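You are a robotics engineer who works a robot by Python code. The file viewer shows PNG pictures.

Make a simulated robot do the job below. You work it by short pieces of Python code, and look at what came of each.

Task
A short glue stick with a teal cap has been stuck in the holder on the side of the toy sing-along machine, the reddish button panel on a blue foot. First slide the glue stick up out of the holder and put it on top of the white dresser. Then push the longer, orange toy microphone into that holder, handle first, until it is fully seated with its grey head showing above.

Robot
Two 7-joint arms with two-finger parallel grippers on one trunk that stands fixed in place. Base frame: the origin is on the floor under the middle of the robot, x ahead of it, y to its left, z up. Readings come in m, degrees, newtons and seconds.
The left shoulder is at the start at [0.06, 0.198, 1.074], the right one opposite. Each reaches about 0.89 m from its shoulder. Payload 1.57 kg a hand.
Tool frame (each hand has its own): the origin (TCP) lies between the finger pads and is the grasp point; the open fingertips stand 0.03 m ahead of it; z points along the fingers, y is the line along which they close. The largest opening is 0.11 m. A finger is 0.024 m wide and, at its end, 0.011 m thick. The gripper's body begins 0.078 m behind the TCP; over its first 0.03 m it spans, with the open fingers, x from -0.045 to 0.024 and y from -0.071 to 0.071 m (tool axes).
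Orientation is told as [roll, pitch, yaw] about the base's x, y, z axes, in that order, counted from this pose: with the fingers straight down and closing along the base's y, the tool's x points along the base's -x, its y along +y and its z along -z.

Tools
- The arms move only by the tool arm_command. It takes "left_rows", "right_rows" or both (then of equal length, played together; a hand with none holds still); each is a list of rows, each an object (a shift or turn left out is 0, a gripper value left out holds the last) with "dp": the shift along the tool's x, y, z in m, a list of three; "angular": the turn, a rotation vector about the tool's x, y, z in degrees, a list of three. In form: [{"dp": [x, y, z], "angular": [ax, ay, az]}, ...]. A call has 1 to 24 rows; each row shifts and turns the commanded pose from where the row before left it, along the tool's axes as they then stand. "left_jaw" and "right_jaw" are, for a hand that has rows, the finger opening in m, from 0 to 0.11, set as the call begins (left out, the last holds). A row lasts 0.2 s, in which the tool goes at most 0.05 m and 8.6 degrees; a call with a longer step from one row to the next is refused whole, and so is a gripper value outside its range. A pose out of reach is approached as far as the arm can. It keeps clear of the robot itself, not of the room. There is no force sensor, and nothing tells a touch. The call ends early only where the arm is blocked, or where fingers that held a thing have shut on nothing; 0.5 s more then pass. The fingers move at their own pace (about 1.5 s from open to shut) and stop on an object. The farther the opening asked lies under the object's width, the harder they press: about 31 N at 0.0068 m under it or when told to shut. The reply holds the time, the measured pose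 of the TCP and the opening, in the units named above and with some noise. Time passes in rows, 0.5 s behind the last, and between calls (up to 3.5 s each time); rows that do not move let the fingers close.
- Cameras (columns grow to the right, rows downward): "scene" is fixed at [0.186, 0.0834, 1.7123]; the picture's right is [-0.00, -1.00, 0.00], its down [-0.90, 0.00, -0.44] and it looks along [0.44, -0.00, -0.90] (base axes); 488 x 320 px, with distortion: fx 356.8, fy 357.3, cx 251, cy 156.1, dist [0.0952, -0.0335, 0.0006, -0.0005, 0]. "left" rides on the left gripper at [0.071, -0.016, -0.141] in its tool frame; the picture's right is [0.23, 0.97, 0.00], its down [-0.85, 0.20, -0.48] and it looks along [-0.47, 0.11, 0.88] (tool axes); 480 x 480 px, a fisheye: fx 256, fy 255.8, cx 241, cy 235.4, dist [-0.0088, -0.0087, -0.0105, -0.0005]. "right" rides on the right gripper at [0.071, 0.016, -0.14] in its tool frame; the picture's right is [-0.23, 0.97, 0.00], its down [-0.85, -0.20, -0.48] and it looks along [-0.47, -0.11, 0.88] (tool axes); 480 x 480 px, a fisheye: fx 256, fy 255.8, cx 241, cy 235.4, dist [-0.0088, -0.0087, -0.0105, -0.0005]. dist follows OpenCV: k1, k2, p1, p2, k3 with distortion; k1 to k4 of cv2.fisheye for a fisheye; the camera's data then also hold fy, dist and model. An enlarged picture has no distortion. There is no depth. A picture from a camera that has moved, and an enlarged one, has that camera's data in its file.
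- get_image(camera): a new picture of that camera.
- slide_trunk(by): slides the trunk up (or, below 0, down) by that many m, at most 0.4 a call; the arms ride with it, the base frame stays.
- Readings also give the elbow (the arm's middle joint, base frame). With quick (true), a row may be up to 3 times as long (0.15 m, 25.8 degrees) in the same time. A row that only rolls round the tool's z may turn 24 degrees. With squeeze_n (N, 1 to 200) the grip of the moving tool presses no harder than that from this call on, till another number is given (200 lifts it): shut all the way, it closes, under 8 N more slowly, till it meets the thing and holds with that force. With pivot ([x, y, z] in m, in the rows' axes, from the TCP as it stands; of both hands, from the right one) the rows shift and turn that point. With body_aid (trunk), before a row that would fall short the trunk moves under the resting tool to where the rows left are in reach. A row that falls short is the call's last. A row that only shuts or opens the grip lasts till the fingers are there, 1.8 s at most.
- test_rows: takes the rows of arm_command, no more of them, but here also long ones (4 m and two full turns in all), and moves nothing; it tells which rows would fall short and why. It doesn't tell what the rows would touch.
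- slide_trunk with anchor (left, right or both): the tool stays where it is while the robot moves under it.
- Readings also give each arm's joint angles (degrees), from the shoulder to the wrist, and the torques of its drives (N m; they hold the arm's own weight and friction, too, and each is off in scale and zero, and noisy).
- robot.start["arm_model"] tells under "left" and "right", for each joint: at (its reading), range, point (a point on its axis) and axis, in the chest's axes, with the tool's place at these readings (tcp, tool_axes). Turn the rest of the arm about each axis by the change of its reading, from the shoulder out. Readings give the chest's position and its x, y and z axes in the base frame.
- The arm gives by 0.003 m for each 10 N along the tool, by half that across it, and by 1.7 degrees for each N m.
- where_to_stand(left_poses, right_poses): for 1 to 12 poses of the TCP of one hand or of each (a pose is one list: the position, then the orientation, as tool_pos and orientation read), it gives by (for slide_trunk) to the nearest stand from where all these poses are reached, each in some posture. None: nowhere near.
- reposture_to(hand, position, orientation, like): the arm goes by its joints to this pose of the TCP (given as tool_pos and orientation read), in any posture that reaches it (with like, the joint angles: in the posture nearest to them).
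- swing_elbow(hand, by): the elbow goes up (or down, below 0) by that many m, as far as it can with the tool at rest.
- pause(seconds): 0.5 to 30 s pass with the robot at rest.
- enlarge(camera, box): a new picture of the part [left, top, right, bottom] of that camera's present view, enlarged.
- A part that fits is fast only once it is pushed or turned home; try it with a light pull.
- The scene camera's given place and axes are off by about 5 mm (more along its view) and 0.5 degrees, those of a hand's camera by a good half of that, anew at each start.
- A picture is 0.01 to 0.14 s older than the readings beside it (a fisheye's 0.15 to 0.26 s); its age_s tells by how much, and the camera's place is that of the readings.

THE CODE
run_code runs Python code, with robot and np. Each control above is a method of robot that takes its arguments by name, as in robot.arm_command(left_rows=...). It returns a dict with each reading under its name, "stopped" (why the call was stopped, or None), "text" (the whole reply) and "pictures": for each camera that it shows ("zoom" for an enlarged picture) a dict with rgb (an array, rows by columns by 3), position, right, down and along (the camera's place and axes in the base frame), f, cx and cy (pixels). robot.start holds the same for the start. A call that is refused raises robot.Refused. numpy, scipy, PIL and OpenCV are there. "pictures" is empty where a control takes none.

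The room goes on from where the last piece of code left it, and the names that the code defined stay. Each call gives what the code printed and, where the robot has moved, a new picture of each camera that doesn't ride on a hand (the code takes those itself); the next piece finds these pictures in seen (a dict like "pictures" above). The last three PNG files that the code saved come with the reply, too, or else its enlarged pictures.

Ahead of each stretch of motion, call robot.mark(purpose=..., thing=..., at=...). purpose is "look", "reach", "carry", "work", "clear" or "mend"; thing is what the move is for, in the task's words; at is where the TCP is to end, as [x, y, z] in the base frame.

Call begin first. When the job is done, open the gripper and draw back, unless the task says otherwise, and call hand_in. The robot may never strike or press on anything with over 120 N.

Request:
begin()

```text
The code runs in /workdir/runs/start0.
t: 0.0
left_tool_pos: [0.5589, 0.3496, 1.0534]
left_orientation: [0.1, 0.0, 0.0]
left_opening: 0.1101
left_joint angles: [-8.9, 27.0, -24.7, 70.8, -8.7, 79.8, -11.7]
left_joint torques: [-4.96, -12.31, 1.04, -6.61, 0.01, 0.07, -0.01]
left_elbow: [0.2299, 0.2778, 1.3205]
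right_tool_pos: [0.5831, -0.1994, 1.0256]
right_orientation: [0.0, 0.0, -0.2]
right_opening: 0.1099
right_joint angles: [-8.5, 31.6, -1.8, 74.6, -19.4, 77.1, 12.0]
right_joint torques: [-4.86, -17.24, 1.12, -6.28, 0.03, -0.1, -0.14]
right_elbow: [0.2507, -0.254, 1.3122]
trunk travel left (down, up): [-0.522, 0.068]
chest position: [0.0027, 0.0004, 1.0731]
chest axes: [[1.0, 0.0, -0.0021], [0.0, 1.0, -0.0003], [0.0021, 0.0003, 1.0]]
at 0 s; pictures: scene
```

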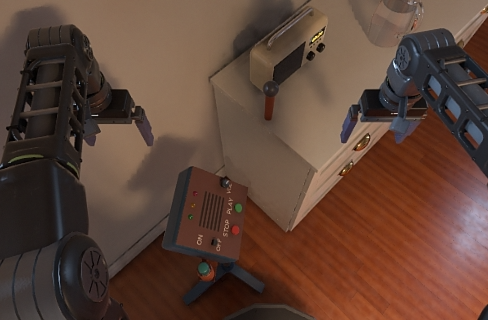

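```python
from PIL import Image
import cv2, json
print(robot.start.keys())
print(robot.start['arm_model'])
def save(p,name,s=1):
    im=Image.fromarray(p['rgb'].astype(np.uint8))
    if s!=1: im=im.resize((im.width*s,im.height*s),Image.LANCZOS)
    im.save(name)
sc=robot.get_image(camera='scene')
print({k:v for k,v in sc['pictures']['scene'].items() if k!='rgb'})
save(sc['pictures']['scene'],'scene.png',3)
L0=robot.get_image(camera='left')['pictures']['left']; R0=robot.get_image(camera='right')['pictures']['right']
print({k:v for k,v in L0.items() if k!='rgb'})
save(L0,'l.png',2);save(R0,'r.png',2)
```

```text
dict_keys(['stopped', 'text', 't', 'left_tool_pos', 'left_orientation', 'left_opening', 'left_joint angles', 'left_joint torques', 'left_elbow', 'right_tool_pos', 'right_orientation', 'right_opening', 'right_joint angles', 'right_joint torques', 'right_elbow', 'trunk travel left (down, up)', 'chest position', 'chest axes', 'pictures', 'arm_model'])
{'left': {'at': [-8.94, 27.01, -24.68, 70.77, -8.72, 79.85, -11.69], 'range': [[-129.0, 129.0], [-84.0, 118.0], [-147.0, 147.0], [2.0, 147.0], [-164.0, 164.0], [-81.0, 81.0], [-172.0, 172.0]], 'point': [[0.058, 0.1432, -0.1502], [0.0577, 0.1981, 0.0004], [0.099, 0.2202, 0.0801], [0.2265, 0.2763, 0.2485], [0.3348, 0.3044, 0.2651], [0.5546, 0.3498, 0.2256], [0.5548, 0.3498, 0.1556]], 'axis': [[-0.002, 0.3426, 0.9395], [0.156, 0.9281, -0.3381], [-0.4467, -0.239, -0.8622], [-0.226, 0.9625, -0.1497], [-0.9645, -0.1995, 0.1731], [-0.2026, 0.9793, -0.0004], [-0.0032, -0.0003, 1.0]], 'slides': [False, False, False, False, False, False, False], 'tcp': [0.5553, 0.3499, -0.0174], 'tool_axes': [[-1.0, 0.0, -0.0032], [0.0, 1.0, 0.0003], [0.0032, 0.0003, -1.0]]}, 'right': {'at': [-8.5, 31.57, -1.75, 74.59, -19.45, 77.06, 11.97], 'range':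 [[-129.0, 129.0], [-84.0, 118.0], [-147.0, 147.0], [2.0, 147.0], [-164.0, 164.0], [-81.0, 81.0], [-172.0, 172.0]], 'point': [[0.058, -0.1437, -0.1502], [0.0577, -0.1987, 0.0003], [0.1054, -0.219, 0.0768], [0.2472, -0.2567, 0.2388], [0.3594, -0.2453, 0.2484], [0.5768, -0.1994, 0.1981], [0.577, -0.1993, 0.1281]], 'axis': [[0.002, 0.3432, -0.9393], [-0.1486, 0.929, 0.3391], [0.5161, -0.2197, 0.8279], [-0.1227, 0.9376, 0.3253], [0.9544, 0.2014, -0.2205], [-0.2063, 0.9785, 0.0005], [0.0033, 0.0012, -1.0]], 'slides': [False, False, False, False, False, False, False], 'tcp': [0.5776, -0.1991, -0.0449], 'tool_axes': [[-1.0, 0.0011, -0.0033], [0.0011, 1.0, 0.0012], [0.0033, 0.0012, -1.0]]}}
{'position': array([0.186 , 0.0834, 1.7123]), 'right': array([-0.0034, -1.    ,  0.    ]), 'down': array([-0.8977,  0.003 , -0.4406]), 'along': array([ 0.4406, -0.0015, -0.8977]), 'f': 356.8, 'cx': 251.0, 'cy': 156.1, 'fy': 357.3, 'dist': array([ 0.0952, -0.0335,  0.0006, -0.0005,  0.    ]), 'model': 'radial', 'age_s': 0.124}
{'position': array([0.489 , 0.335 , 1.1935]), 'right': array([-2.274e-01,  9.738e-01, -5.000e-04]), 'down': array([0.8563, 0.2002, 0.476 ]), 'along': array([ 0.4637,  0.1079, -0.8794]), 'f': 256.0, 'cx': 241.0, 'cy': 235.4, 'fy': 255.8, 'dist': array([-0.0088, -0.0087, -0.0105, -0.0005]), 'model': 'fisheye', 'age_s': 0.224}
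at 0 s; pictures: scene.png, l.png, r.png
```

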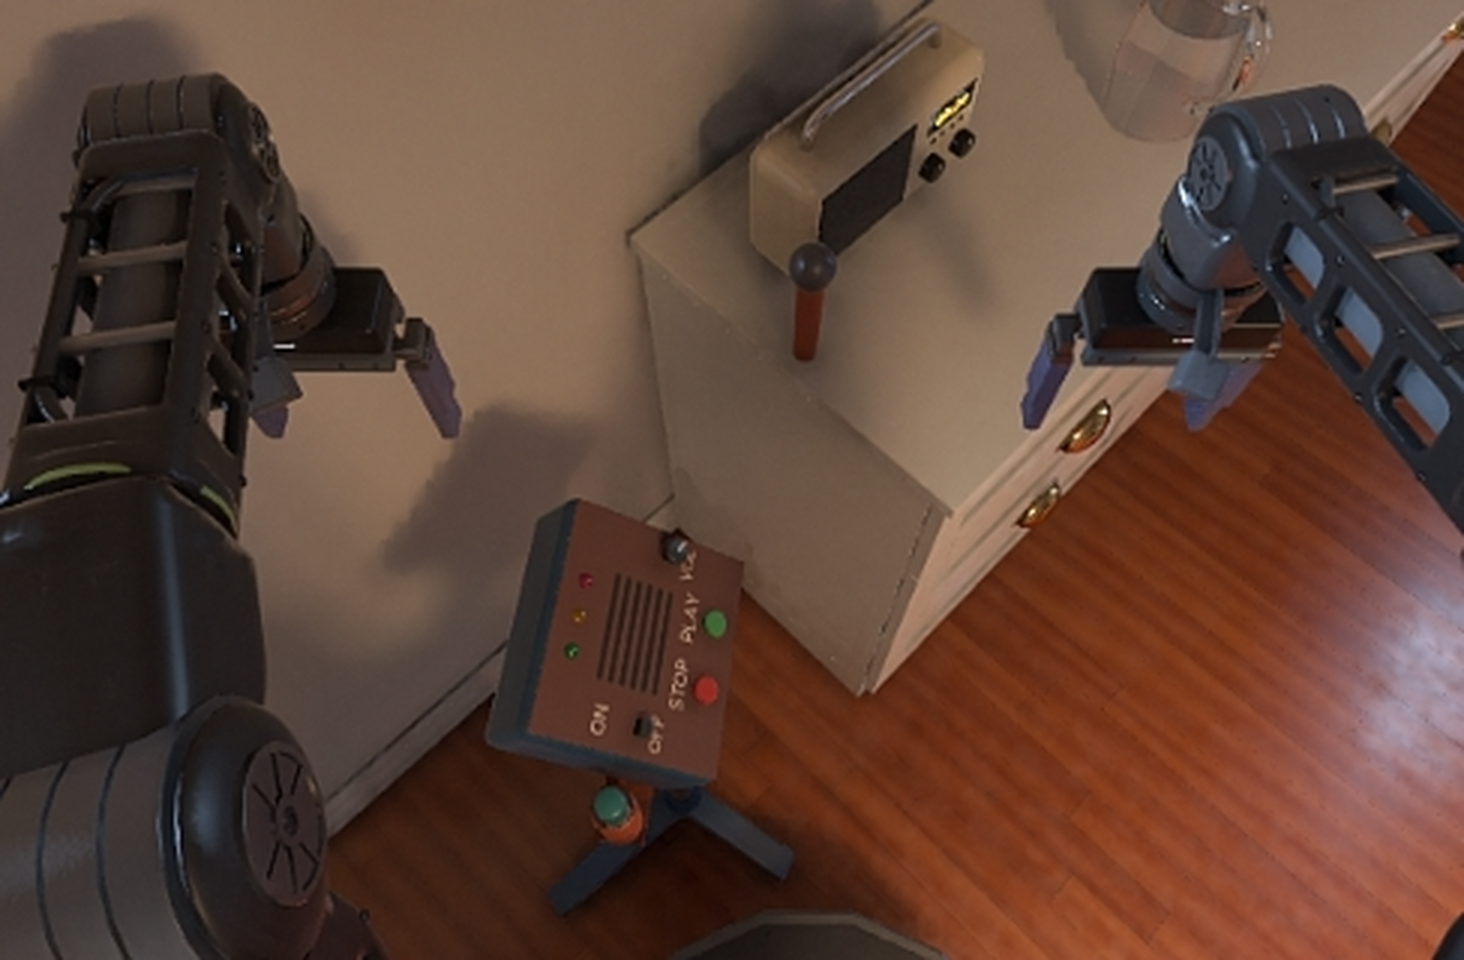

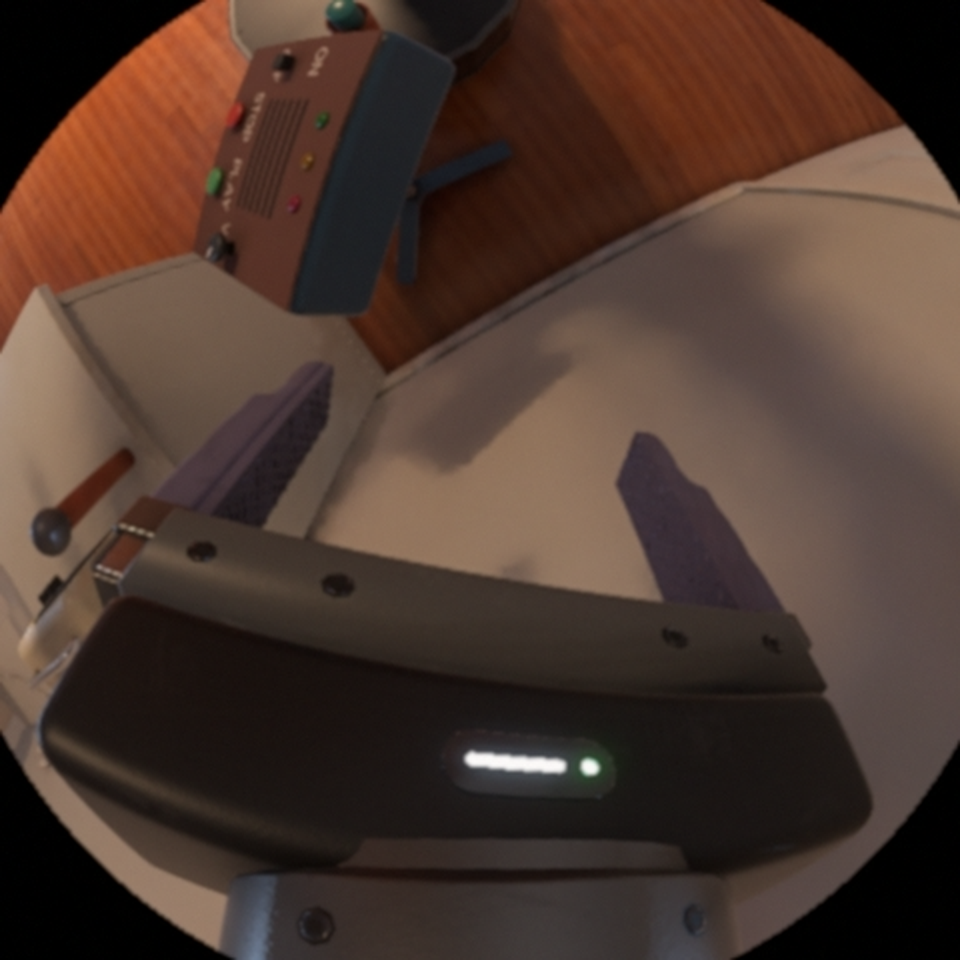

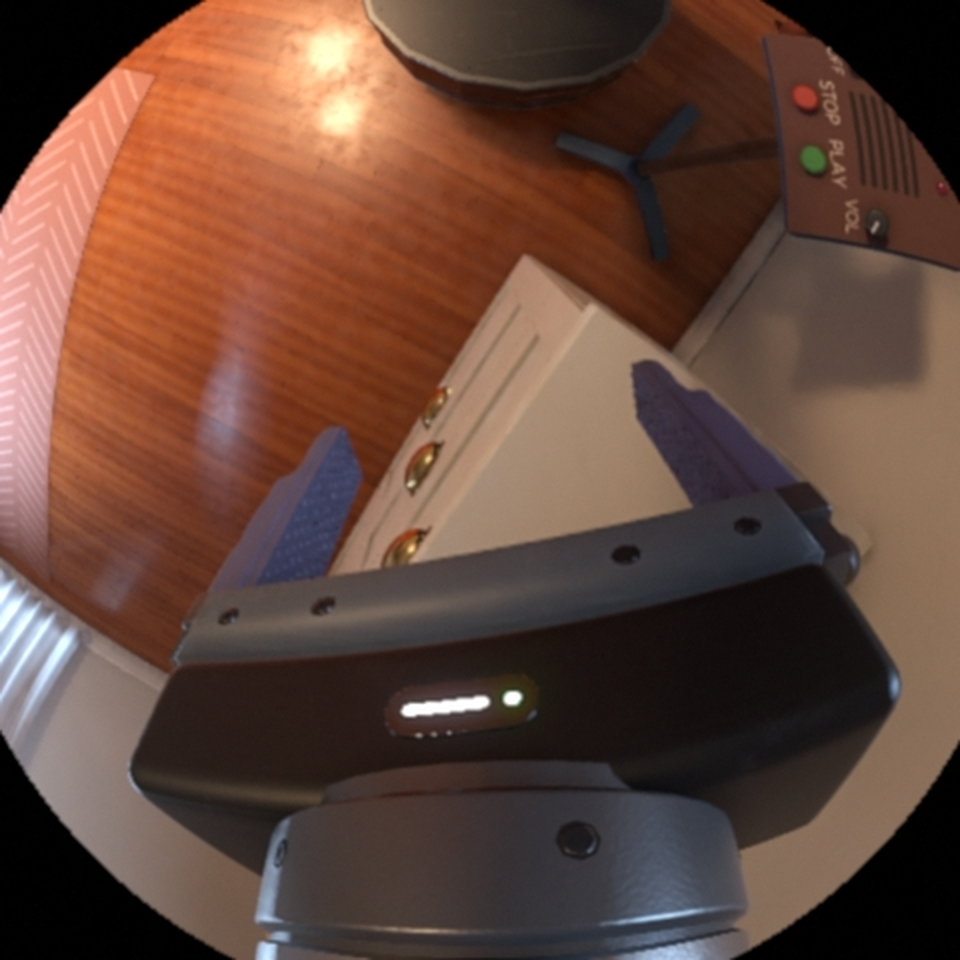

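```python
S0=sc['pictures']['scene']
def zoom(cam,box,name=None):
    p=robot.enlarge(camera=cam,box=box)['pictures']['zoom']
    if name: save(p,name)
    return p
Z1=zoom('scene',[175,240,235,300],'z1.png')
print({k:v for k,v in Z1.items() if k!='rgb'},Z1['rgb'].shape)
Z2=zoom('scene',[240,70,300,130],'z2.png')
Z3=zoom('left',[140,0,210,60],'z3.png')
print({k:v for k,v in Z3.items() if k!='rgb'},Z3['rgb'].shape)
```

```text
{'position': array([0.186 , 0.0834, 1.7123]), 'right': array([-0.0034, -1.    ,  0.    ]), 'down': array([-0.8977,  0.003 , -0.4406]), 'along': array([ 0.4406, -0.0015, -0.8977]), 'f': 1954.2, 'cx': 493.1, 'cy': -454.5, 'age_s': 0.124} (321, 488, 3)
{'position': array([0.489 , 0.335 , 1.1935]), 'right': array([-2.274e-01,  9.738e-01, -5.000e-04]), 'down': array([0.8563, 0.2002, 0.476 ]), 'along': array([ 0.4637,  0.1079, -0.8794]), 'f': 669.2, 'cx': 511.1, 'cy': 1036.8, 'age_s': 0.224} (480, 480, 3)
at 0 s; pictures: z1.png, z2.png, z3.png
```

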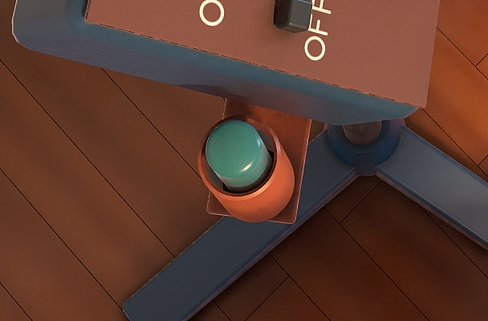

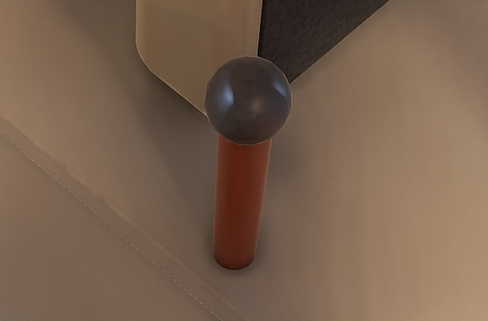

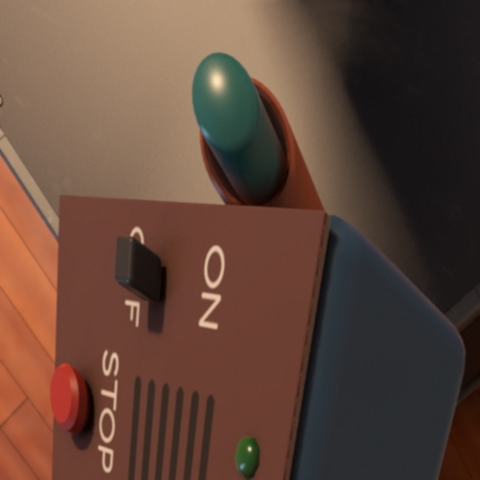

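```python
from scipy.spatial.transform import Rotation as Rot
from scipy.optimize import least_squares
np.set_printoptions(precision=4,suppress=True)
def ray(p,u,v):
    f=p['f'];fy=p.get('fy',f)
    K=np.array([[f,0,p['cx']],[0,fy,p['cy']],[0,0,1.]])
    pt=np.array([[[u,v]]],float)
    m=p.get('model')
    if m=='fisheye': x,y=cv2.fisheye.undistortPoints(pt,K,np.array(p['dist'],float))[0,0]
    elif m is not None: x,y=cv2.undistortPoints(pt,K,np.array(p['dist'],float))[0,0]
    else: x,y=(u-p['cx'])/f,(v-p['cy'])/fy
    d=x*np.array(p['right'])+y*np.array(p['down'])+np.array(p['along'])
    return np.array(p['position']),d/np.linalg.norm(d)
def proj(p,X):
    X=np.atleast_2d(X)-np.array(p['position'])
    C=np.stack([X@p['right'],X@p['down'],X@p['along']],1)
    f=p['f'];fy=p.get('fy',f)
    K=np.array([[f,0,p['cx']],[0,fy,p['cy']],[0,0,1.]])
    m=p.get('model')
    if m=='fisheye':
        r=np.hypot(C[:,0],C[:,1]);th=np.arctan2(r,C[:,2]);k=p['dist']
        td=th*(1+k[0]*th**2+k[1]*th**4+k[2]*th**6+k[3]*th**8)
        return np.stack([f*td*C[:,0]/r+p['cx'],fy*td*C[:,1]/r+p['cy']],1)
    d=np.array(p['dist'],float) if m is not None else np.zeros(5)
    return cv2.projectPoints(C.reshape(-1,1,3),np.zeros(3),np.zeros(3),K,d)[0][:,0]
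def tri(*obs):
    A=np.zeros((3,3));b=np.zeros(3);rs=[]
    for p,u,v in obs:
        o,d=ray(p,u,v);M=np.eye(3)-np.outer(d,d);A+=M;b+=M@o;rs.append((o,d,M))
    X=np.linalg.solve(A,b)
    return X,np.array([np.linalg.norm(M@(X-o)) for o,d,M in rs])
def onz(p,u,v,z):
    o,d=ray(p,u,v);return o+d*(z-o[2])/d[2]
Z4=zoom('scene',[150,160,260,290],'z1.png')
Z5=zoom('left',[85,0,245,165],'z2.png')
Z6=zoom('right',[360,0,480,140],'z3.png')
for n,z in (('z1',Z4),('z2',Z5),('z3',Z6)): save(z,n+'.png',2)
```

```text
at 0 s; pictures: z1.png, z2.png, z3.png
```

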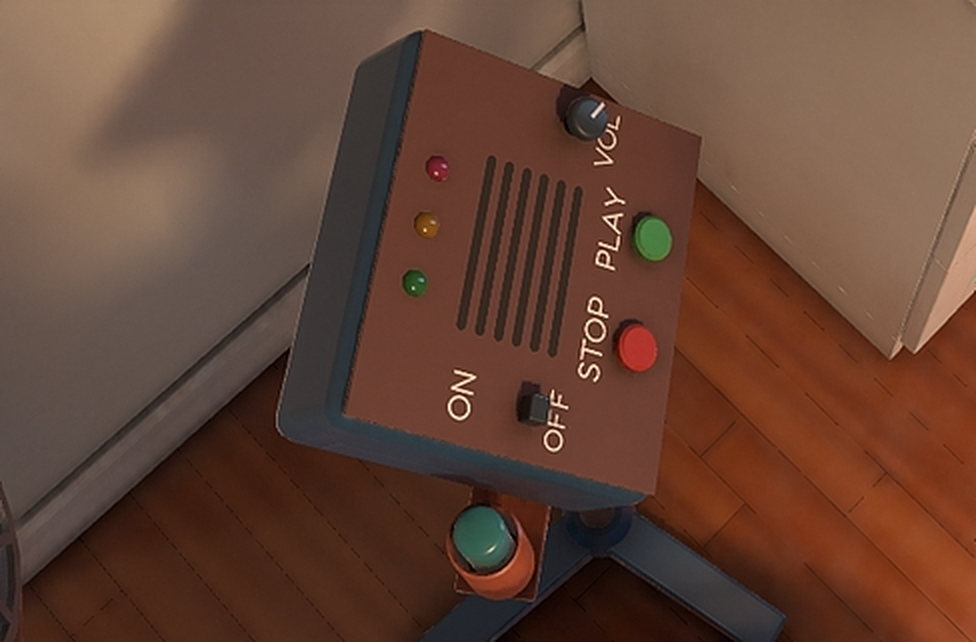

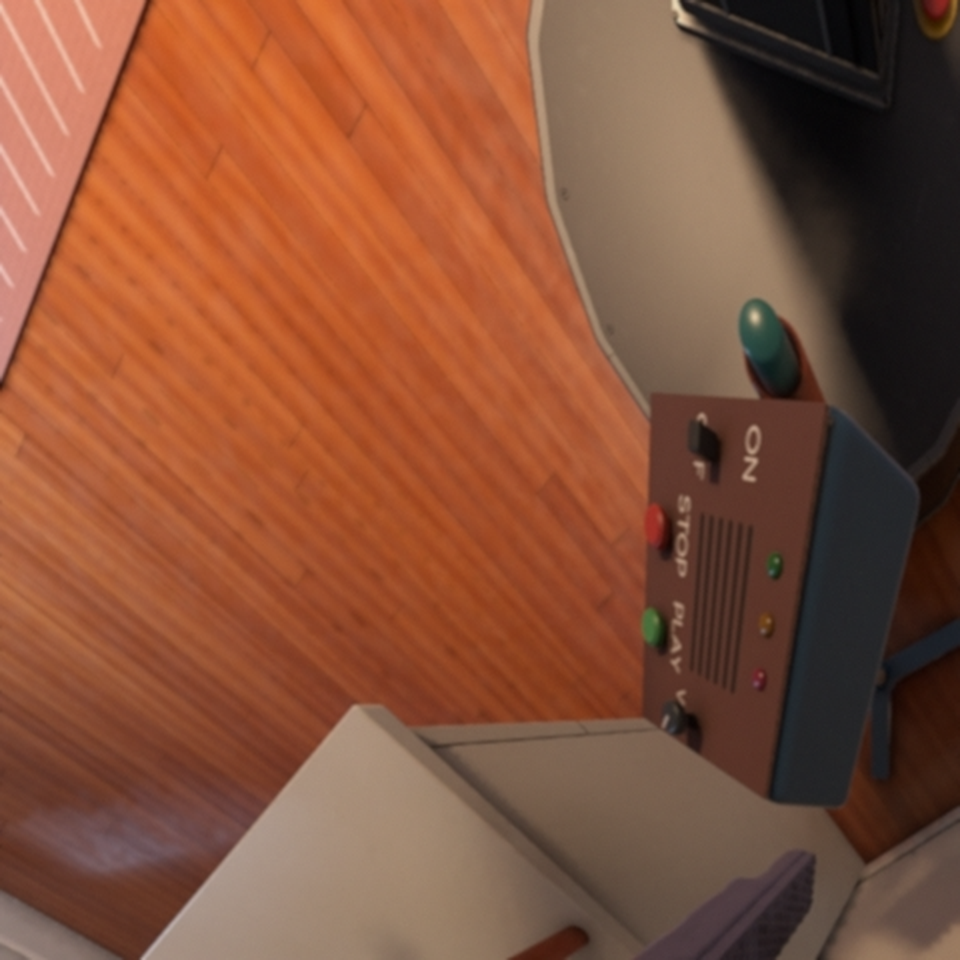

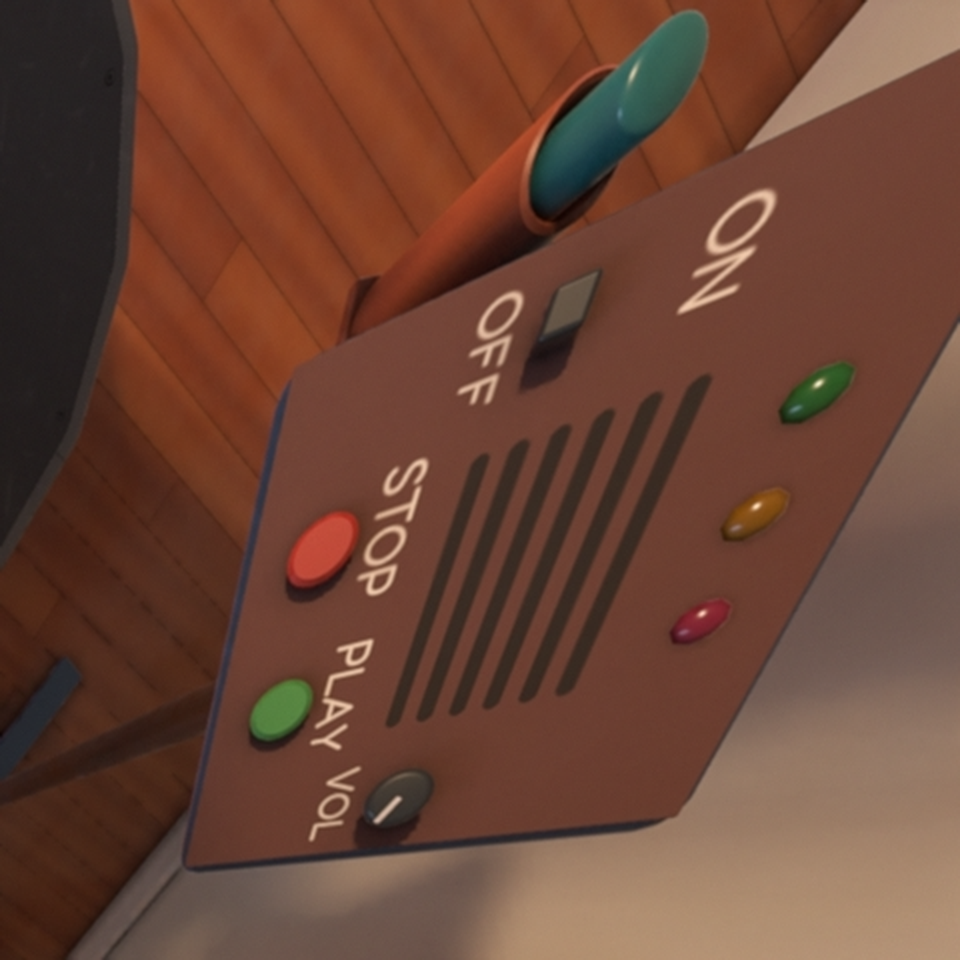

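```python
h=lambda z,u,v:(z,(u+.5)/2-.5,(v+.5)/2-.5)
pts={
'stop':[h(Z4,638,349),h(Z5,653,525),h(Z6,323,548)],
'play':[h(Z4,653,238),h(Z5,651,628),h(Z6,281,710)],
'gl':[h(Z4,415,283),h(Z5,774,565),h(Z6,817,393)],
'yl':[h(Z4,427,224),h(Z5,766,625),h(Z6,756,513)],
'rl':[h(Z4,438,168),h(Z5,759,680),h(Z6,701,621)],
'cnl':[h(Z4,654,494),h(Z5,652,393),h(Z6,296,368)],
'cfl':[h(Z4,701,136),h(Z6,188,864)],
'cnu':[h(Z4,343,415),h(Z5,826,403)],
'cfu':[h(Z4,426,29),h(Z5,771,797),h(Z6,680,815)],
'cap':[h(Z4,481,534),h(Z5,760,330),h(Z6,662,74)],
}
for k,o in pts.items(): print(k,*tri(*o))
Z7=zoom('right',[385,0,440,45],'z1.png');save(Z7,'z1.png',2)
Z8=zoom('left',[5,215,80,290],'z2.png');save(Z8,'z2.png',2)
Z9=zoom('scene',[192,255,222,285]);save(Z9,'z3.png',2)
```

```text
stop [0.4277 0.1153 0.7825] [0.0089 0.0063 0.0054]
play [0.4884 0.1082 0.782 ] [0.0088 0.0058 0.0051]
gl [0.4414 0.2229 0.8541] [0.0086 0.0066 0.005 ]
yl [0.4714 0.2191 0.8542] [0.0085 0.0063 0.0047]
rl [0.5017 0.2156 0.8537] [0.0086 0.0063 0.0045]
cnl [0.357  0.1071 0.7594] [0.0084 0.0063 0.0057]
cfl [0.5595 0.0904 0.7425] [0.0025 0.0025]
cnu [0.3736 0.2517 0.8829] [0.0049 0.0049]
cfu [0.5734 0.2275 0.8635] [0.0065 0.0049 0.0034]
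cap [0.3303 0.1913 0.7999] [0.008  0.0066 0.0055]
at 0 s; pictures: z1.png, z2.png, z3.png
```

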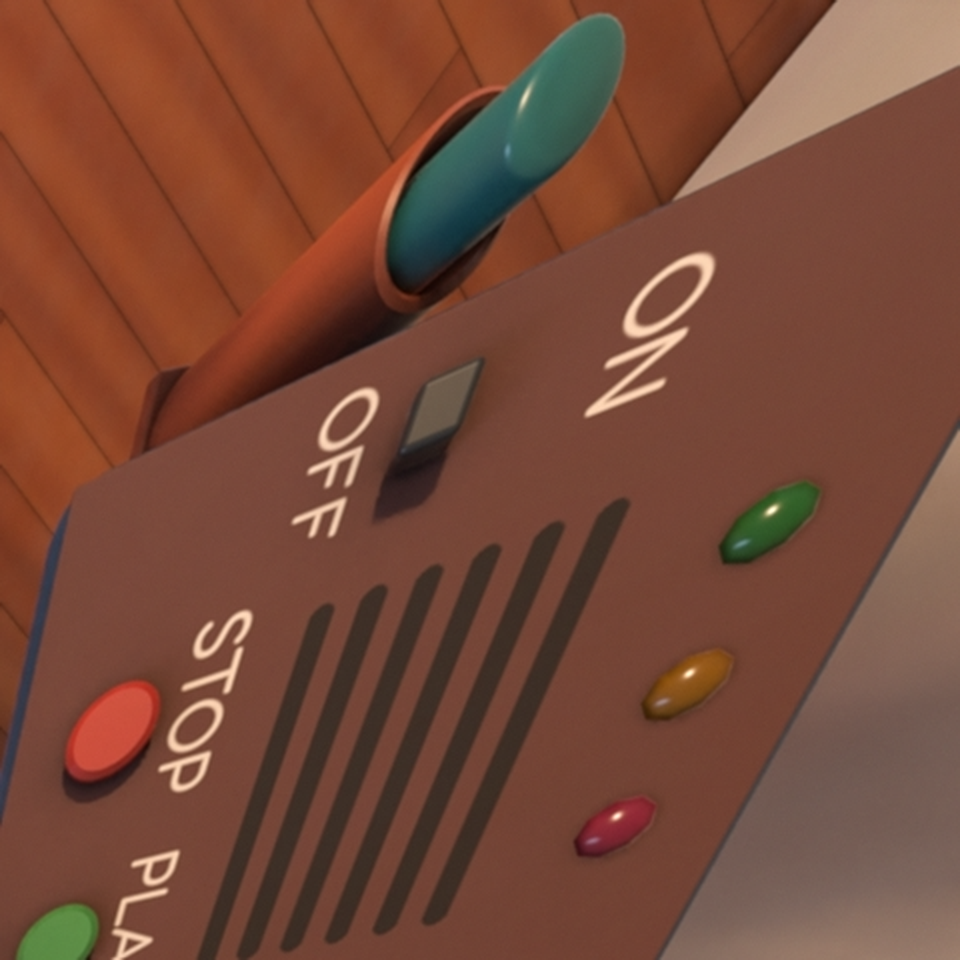

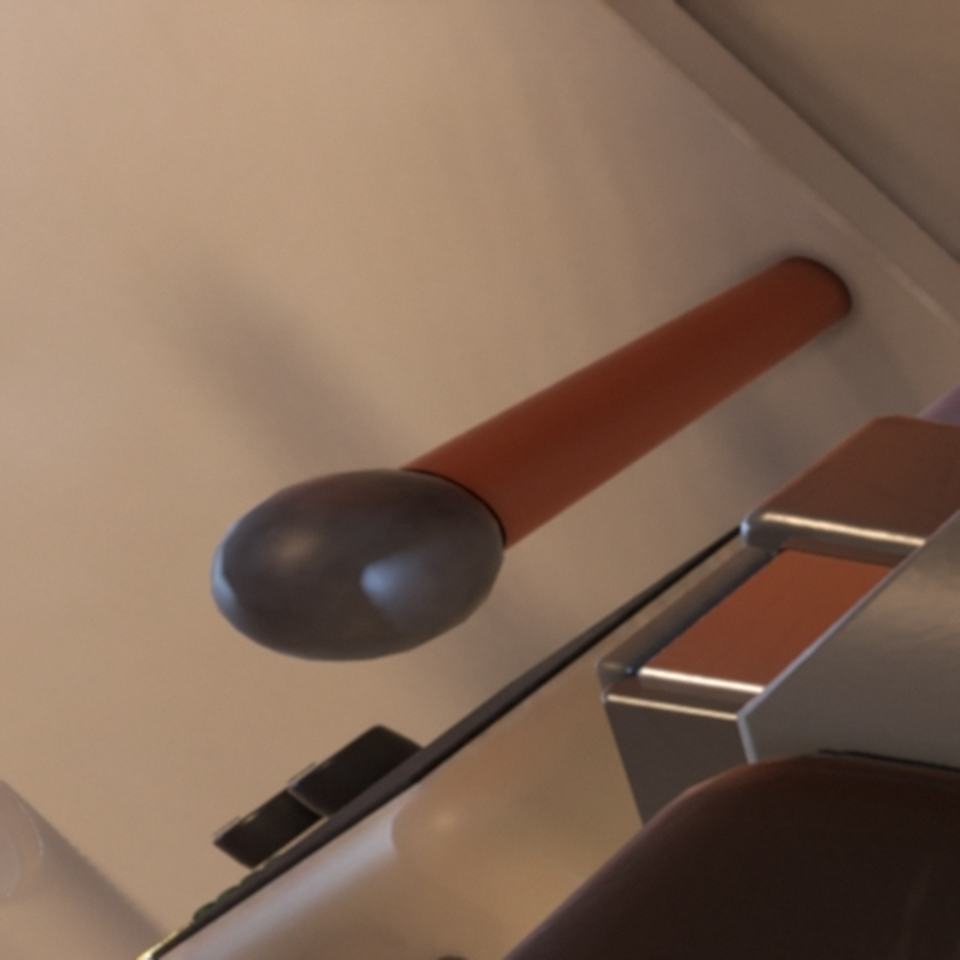

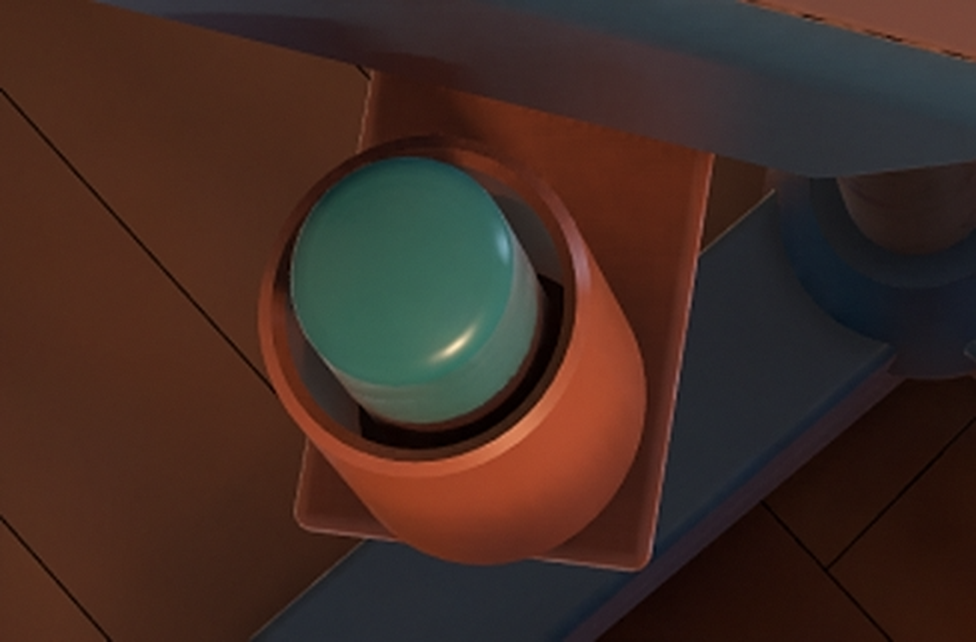

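```python
print('head',*tri((Z2,248.5,100),h(Z8,363,565)))
print('base',*tri((Z2,234,253),h(Z8,803,293)))
s3=lambda u,v:(S0,(u+.5)/3-.5,(v+.5)/3-.5)
print('dresser corner',*tri(s3(951,513),h(Z5,357,706),h(R0,592,303)))
print('dresser floor corner',*tri(s3(872,693),h(R0,527,256)))
for n,(u,v) in dict(f1=(556,903),f2=(788,868),c=(683,800)).items(): print(n,onz(*s3(u,v),0.02))
for (u,v) in [(558,141),(692,108),(661,257),(638,166)]: print(onz(*h(R0,u,v),0.02))
for (u,v) in [(508,151),(406,282),(413,190)]: print(onz(*h(L0,u,v),0.02))
Z10=zoom('scene',[200,0,400,180]);save(Z10,'z1.png',2)
Z11=zoom('scene',[325,80,435,155]);save(Z11,'z2.png',2)
Z12=zoom('right',[100,120,420,330]);save(Z12,'z3.png',2)
```

```text
head [0.7576 0.0293 0.947 ] [0.0002 0.0002]
base [0.7532 0.0311 0.8176] [0.0012 0.0012]
dresser corner [ 0.5903 -0.1127  0.7962] [0.0109 0.0048 0.008 ]
dresser floor corner [ 0.6202 -0.108   0.0138] [0.0023 0.0023]
f1 [0.3191 0.3695 0.02  ]
f2 [0.3631 0.0326 0.02  ]
c [0.4589 0.1901 0.02  ]
[0.3728 0.013  0.02  ]
[0.3207 0.3425 0.02  ]
[0.6711 0.1933 0.02  ]
[0.454  0.1782 0.02  ]
[0.3226 0.3526 0.02  ]
[0.6698 0.1979 0.02  ]
[0.4562 0.1697 0.02  ]
at 0 s; pictures: z1.png, z2.png, z3.png
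```

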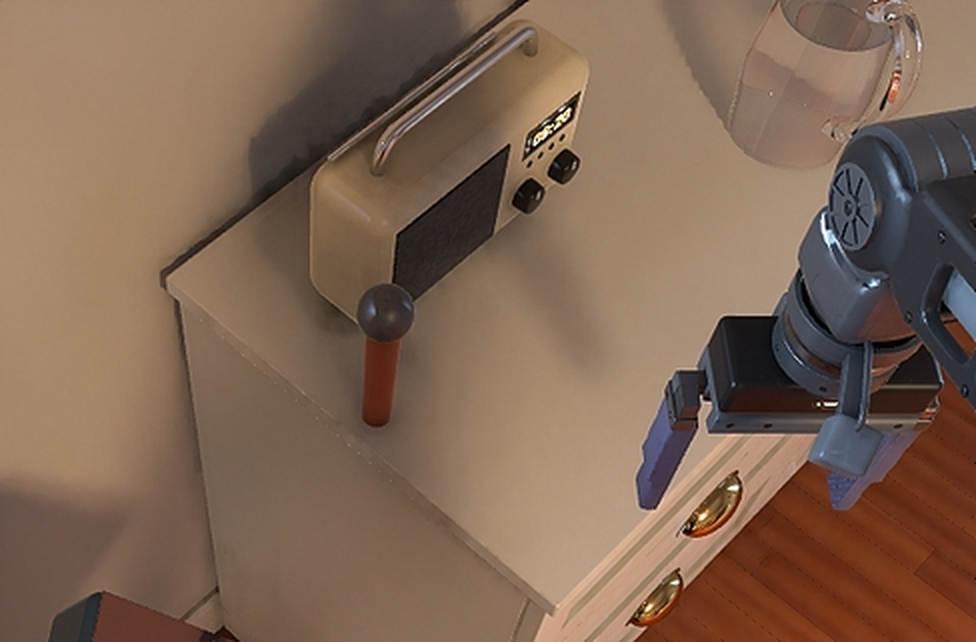

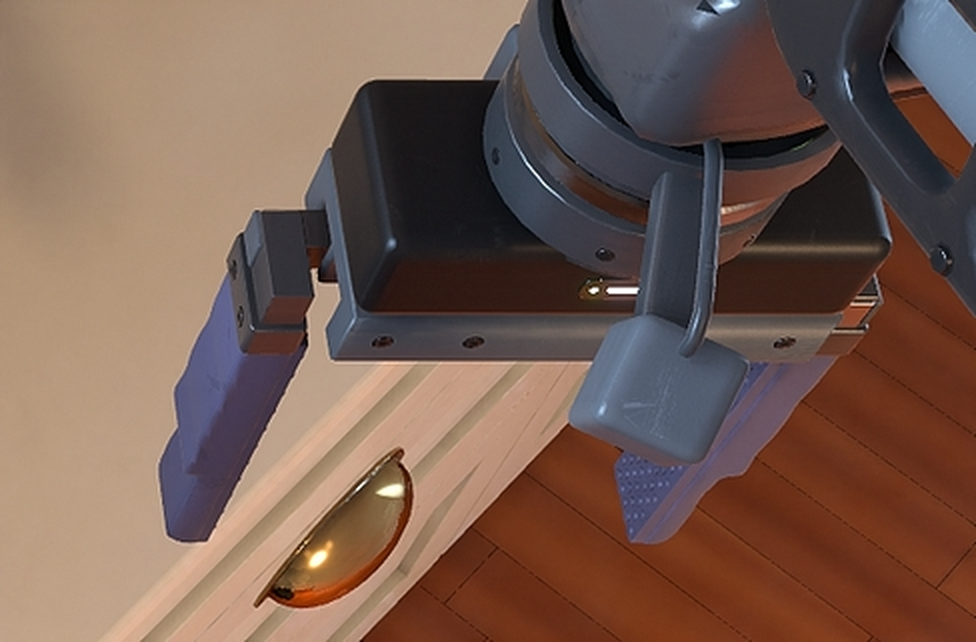

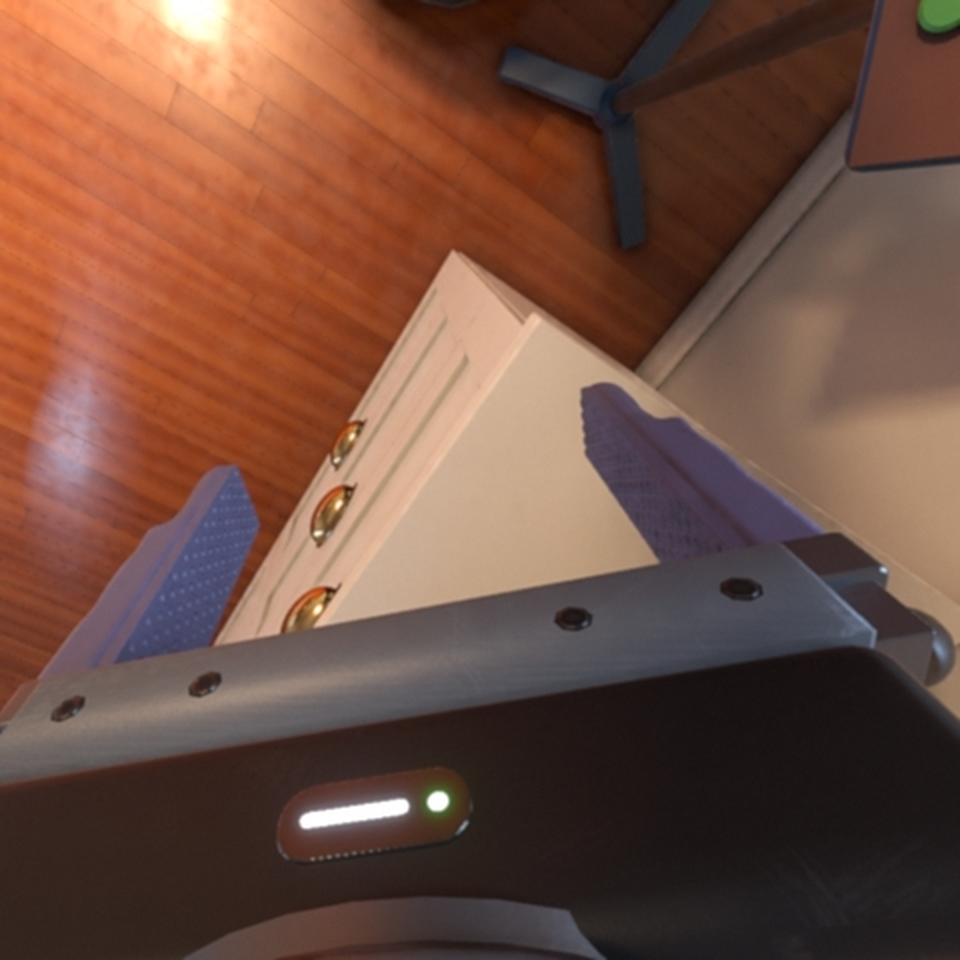

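```python
ZA=zoom('right',[130,195,210,275]);save(ZA,'z1.png',2)
ZB=zoom('right',[295,165,375,245]);save(ZB,'z2.png',2)
ZC=zoom('left',[70,120,410,400]);save(ZC,'z3.png',2)
```

```text
at 0 s; pictures: z1.png, z2.png, z3.png
```

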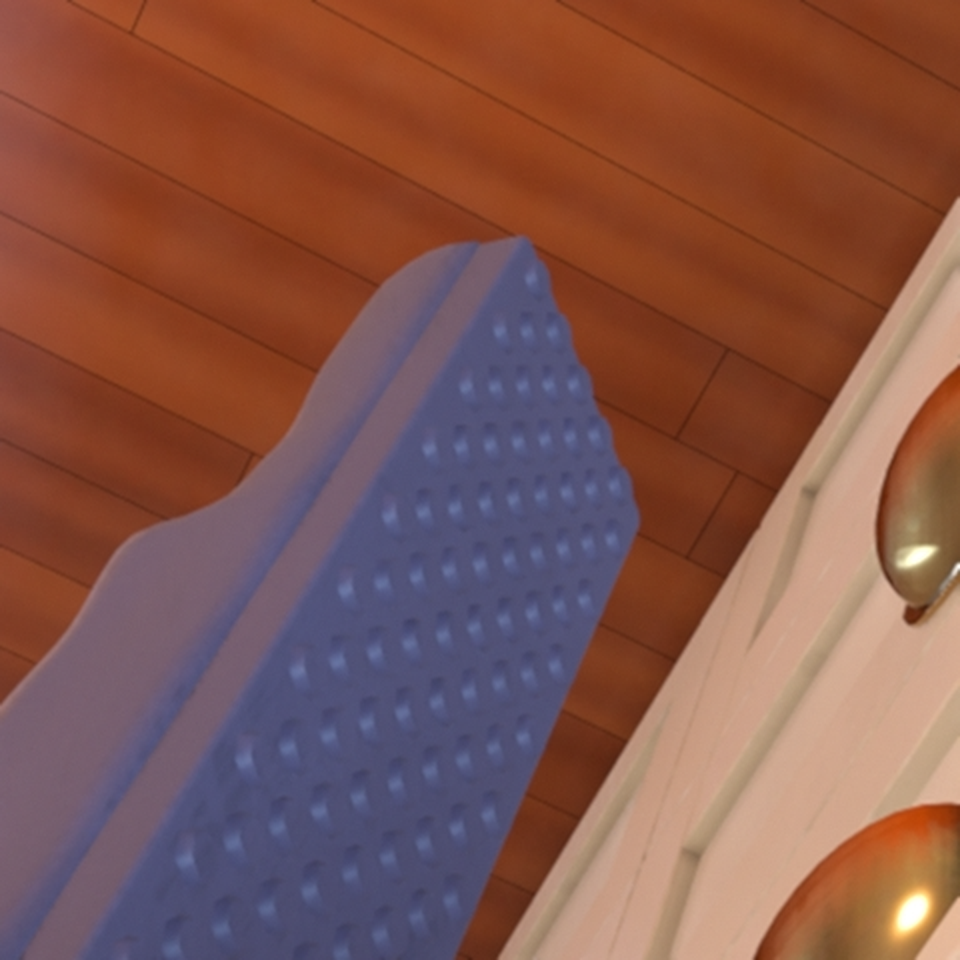

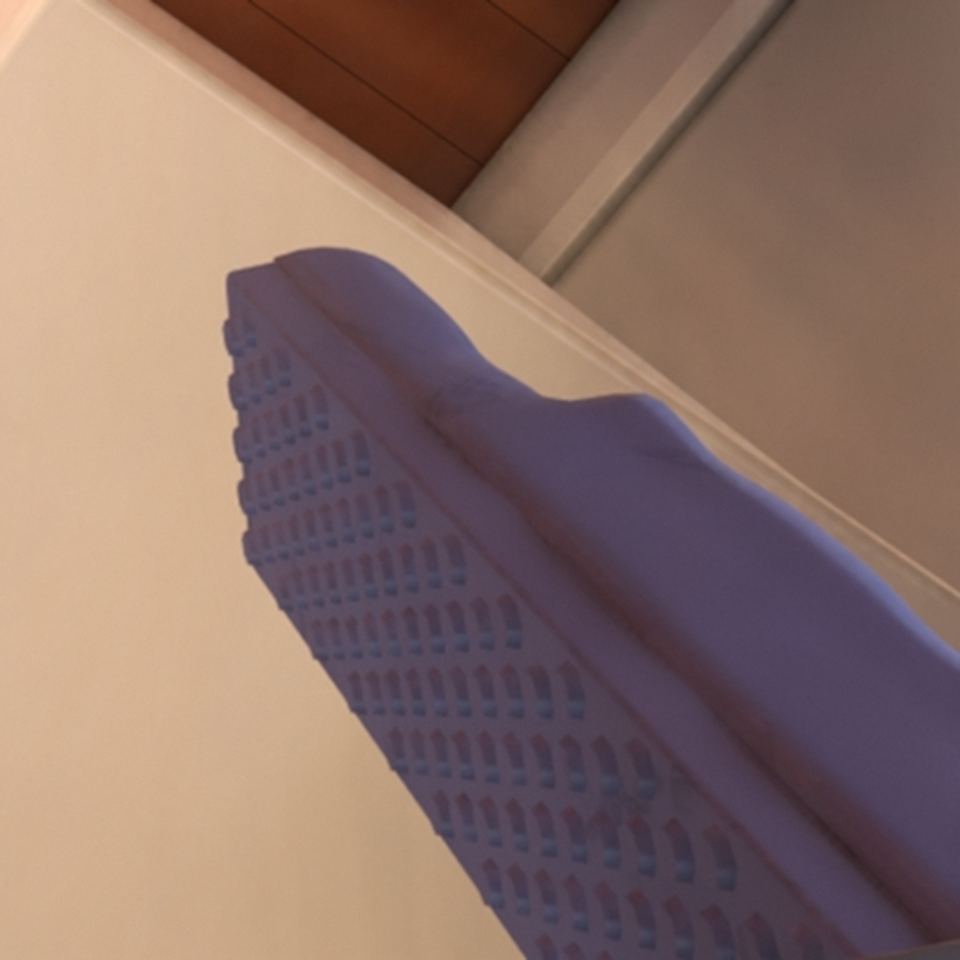

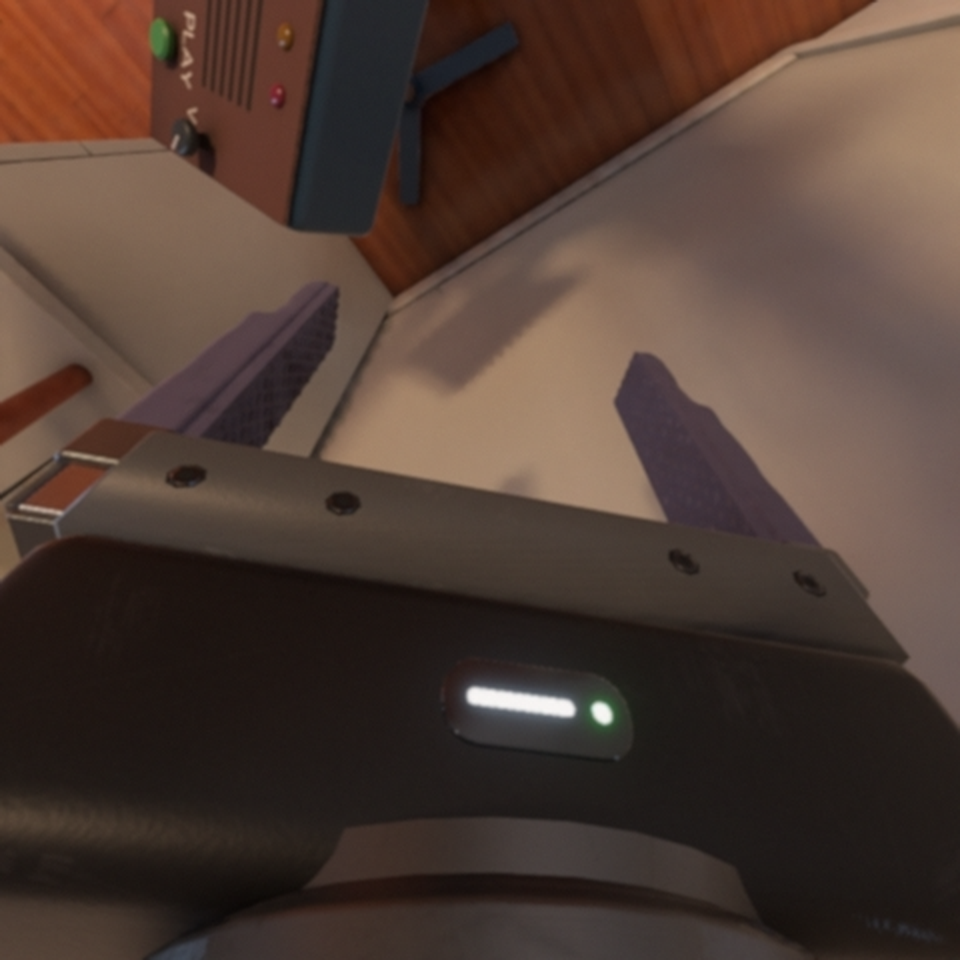

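```python
R00=np.diag([-1.,1,-1])
def ori2R(o): return Rot.from_euler('xyz',o,degrees=True).as_matrix()@R00
def R2ori(R): return Rot.from_matrix(R@R00.T).as_euler('xyz',degrees=True)
def camR(p):
    M=np.stack([p['right'],p['down'],p['along']],1);U,_,V=np.linalg.svd(M);return U@V
r=robot.get_image(camera='right');print(r.keys()); print(r['text'])
st=robot.start
for hd,p in (('left',L0),('right',R0)):
    R=ori2R(st[hd+'_orientation']);t=np.array(st[hd+'_tool_pos'])
    print(hd,R.T@(p['position']-t),'\n',(R.T@camR(p)).T)
for z in (R0,Z6,Z7,Z12,ZA,ZB,r['pictures']['right']): print(z['position'],z['along'])
ZD=zoom('left',[110,165,190,245]);save(ZD,'z1.png',2)
ZE=zoom('left',[280,195,360,275]);save(ZE,'z2.png',2)
ZF=zoom('scene',[65,80,175,155]);save(ZF,'z3.png',2)
```

```text
dict_keys(['stopped', 'text', 'taken', 'pictures'])
taken
left [ 0.0699 -0.0144 -0.1401] 
 [[ 0.2274  0.9738  0.0022]
 [-0.8563  0.201  -0.4757]
 [-0.4637  0.1063  0.8796]]
right [ 0.0722  0.0148 -0.1393] 
 [[-0.2246  0.9745  0.0004]
 [-0.8558 -0.197  -0.4783]
 [-0.466  -0.1078  0.8782]]
[ 0.511  -0.1843  1.1649] [ 0.4656 -0.1094 -0.8782]
[ 0.511  -0.1843  1.1649] [ 0.4656 -0.1094 -0.8782]
[ 0.511  -0.1843  1.1649] [ 0.4656 -0.1094 -0.8782]
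[ 0.511  -0.1843  1.1649] [ 0.4656 -0.1094 -0.8782]
[ 0.511  -0.1843  1.1649] [ 0.4656 -0.1094 -0.8782]
[ 0.511  -0.1843  1.1649] [ 0.4656 -0.1094 -0.8782]
[ 0.511  -0.1843  1.1649] [ 0.4656 -0.1094 -0.8782]
at 0 s; pictures: z1.png, z2.png, z3.png
```

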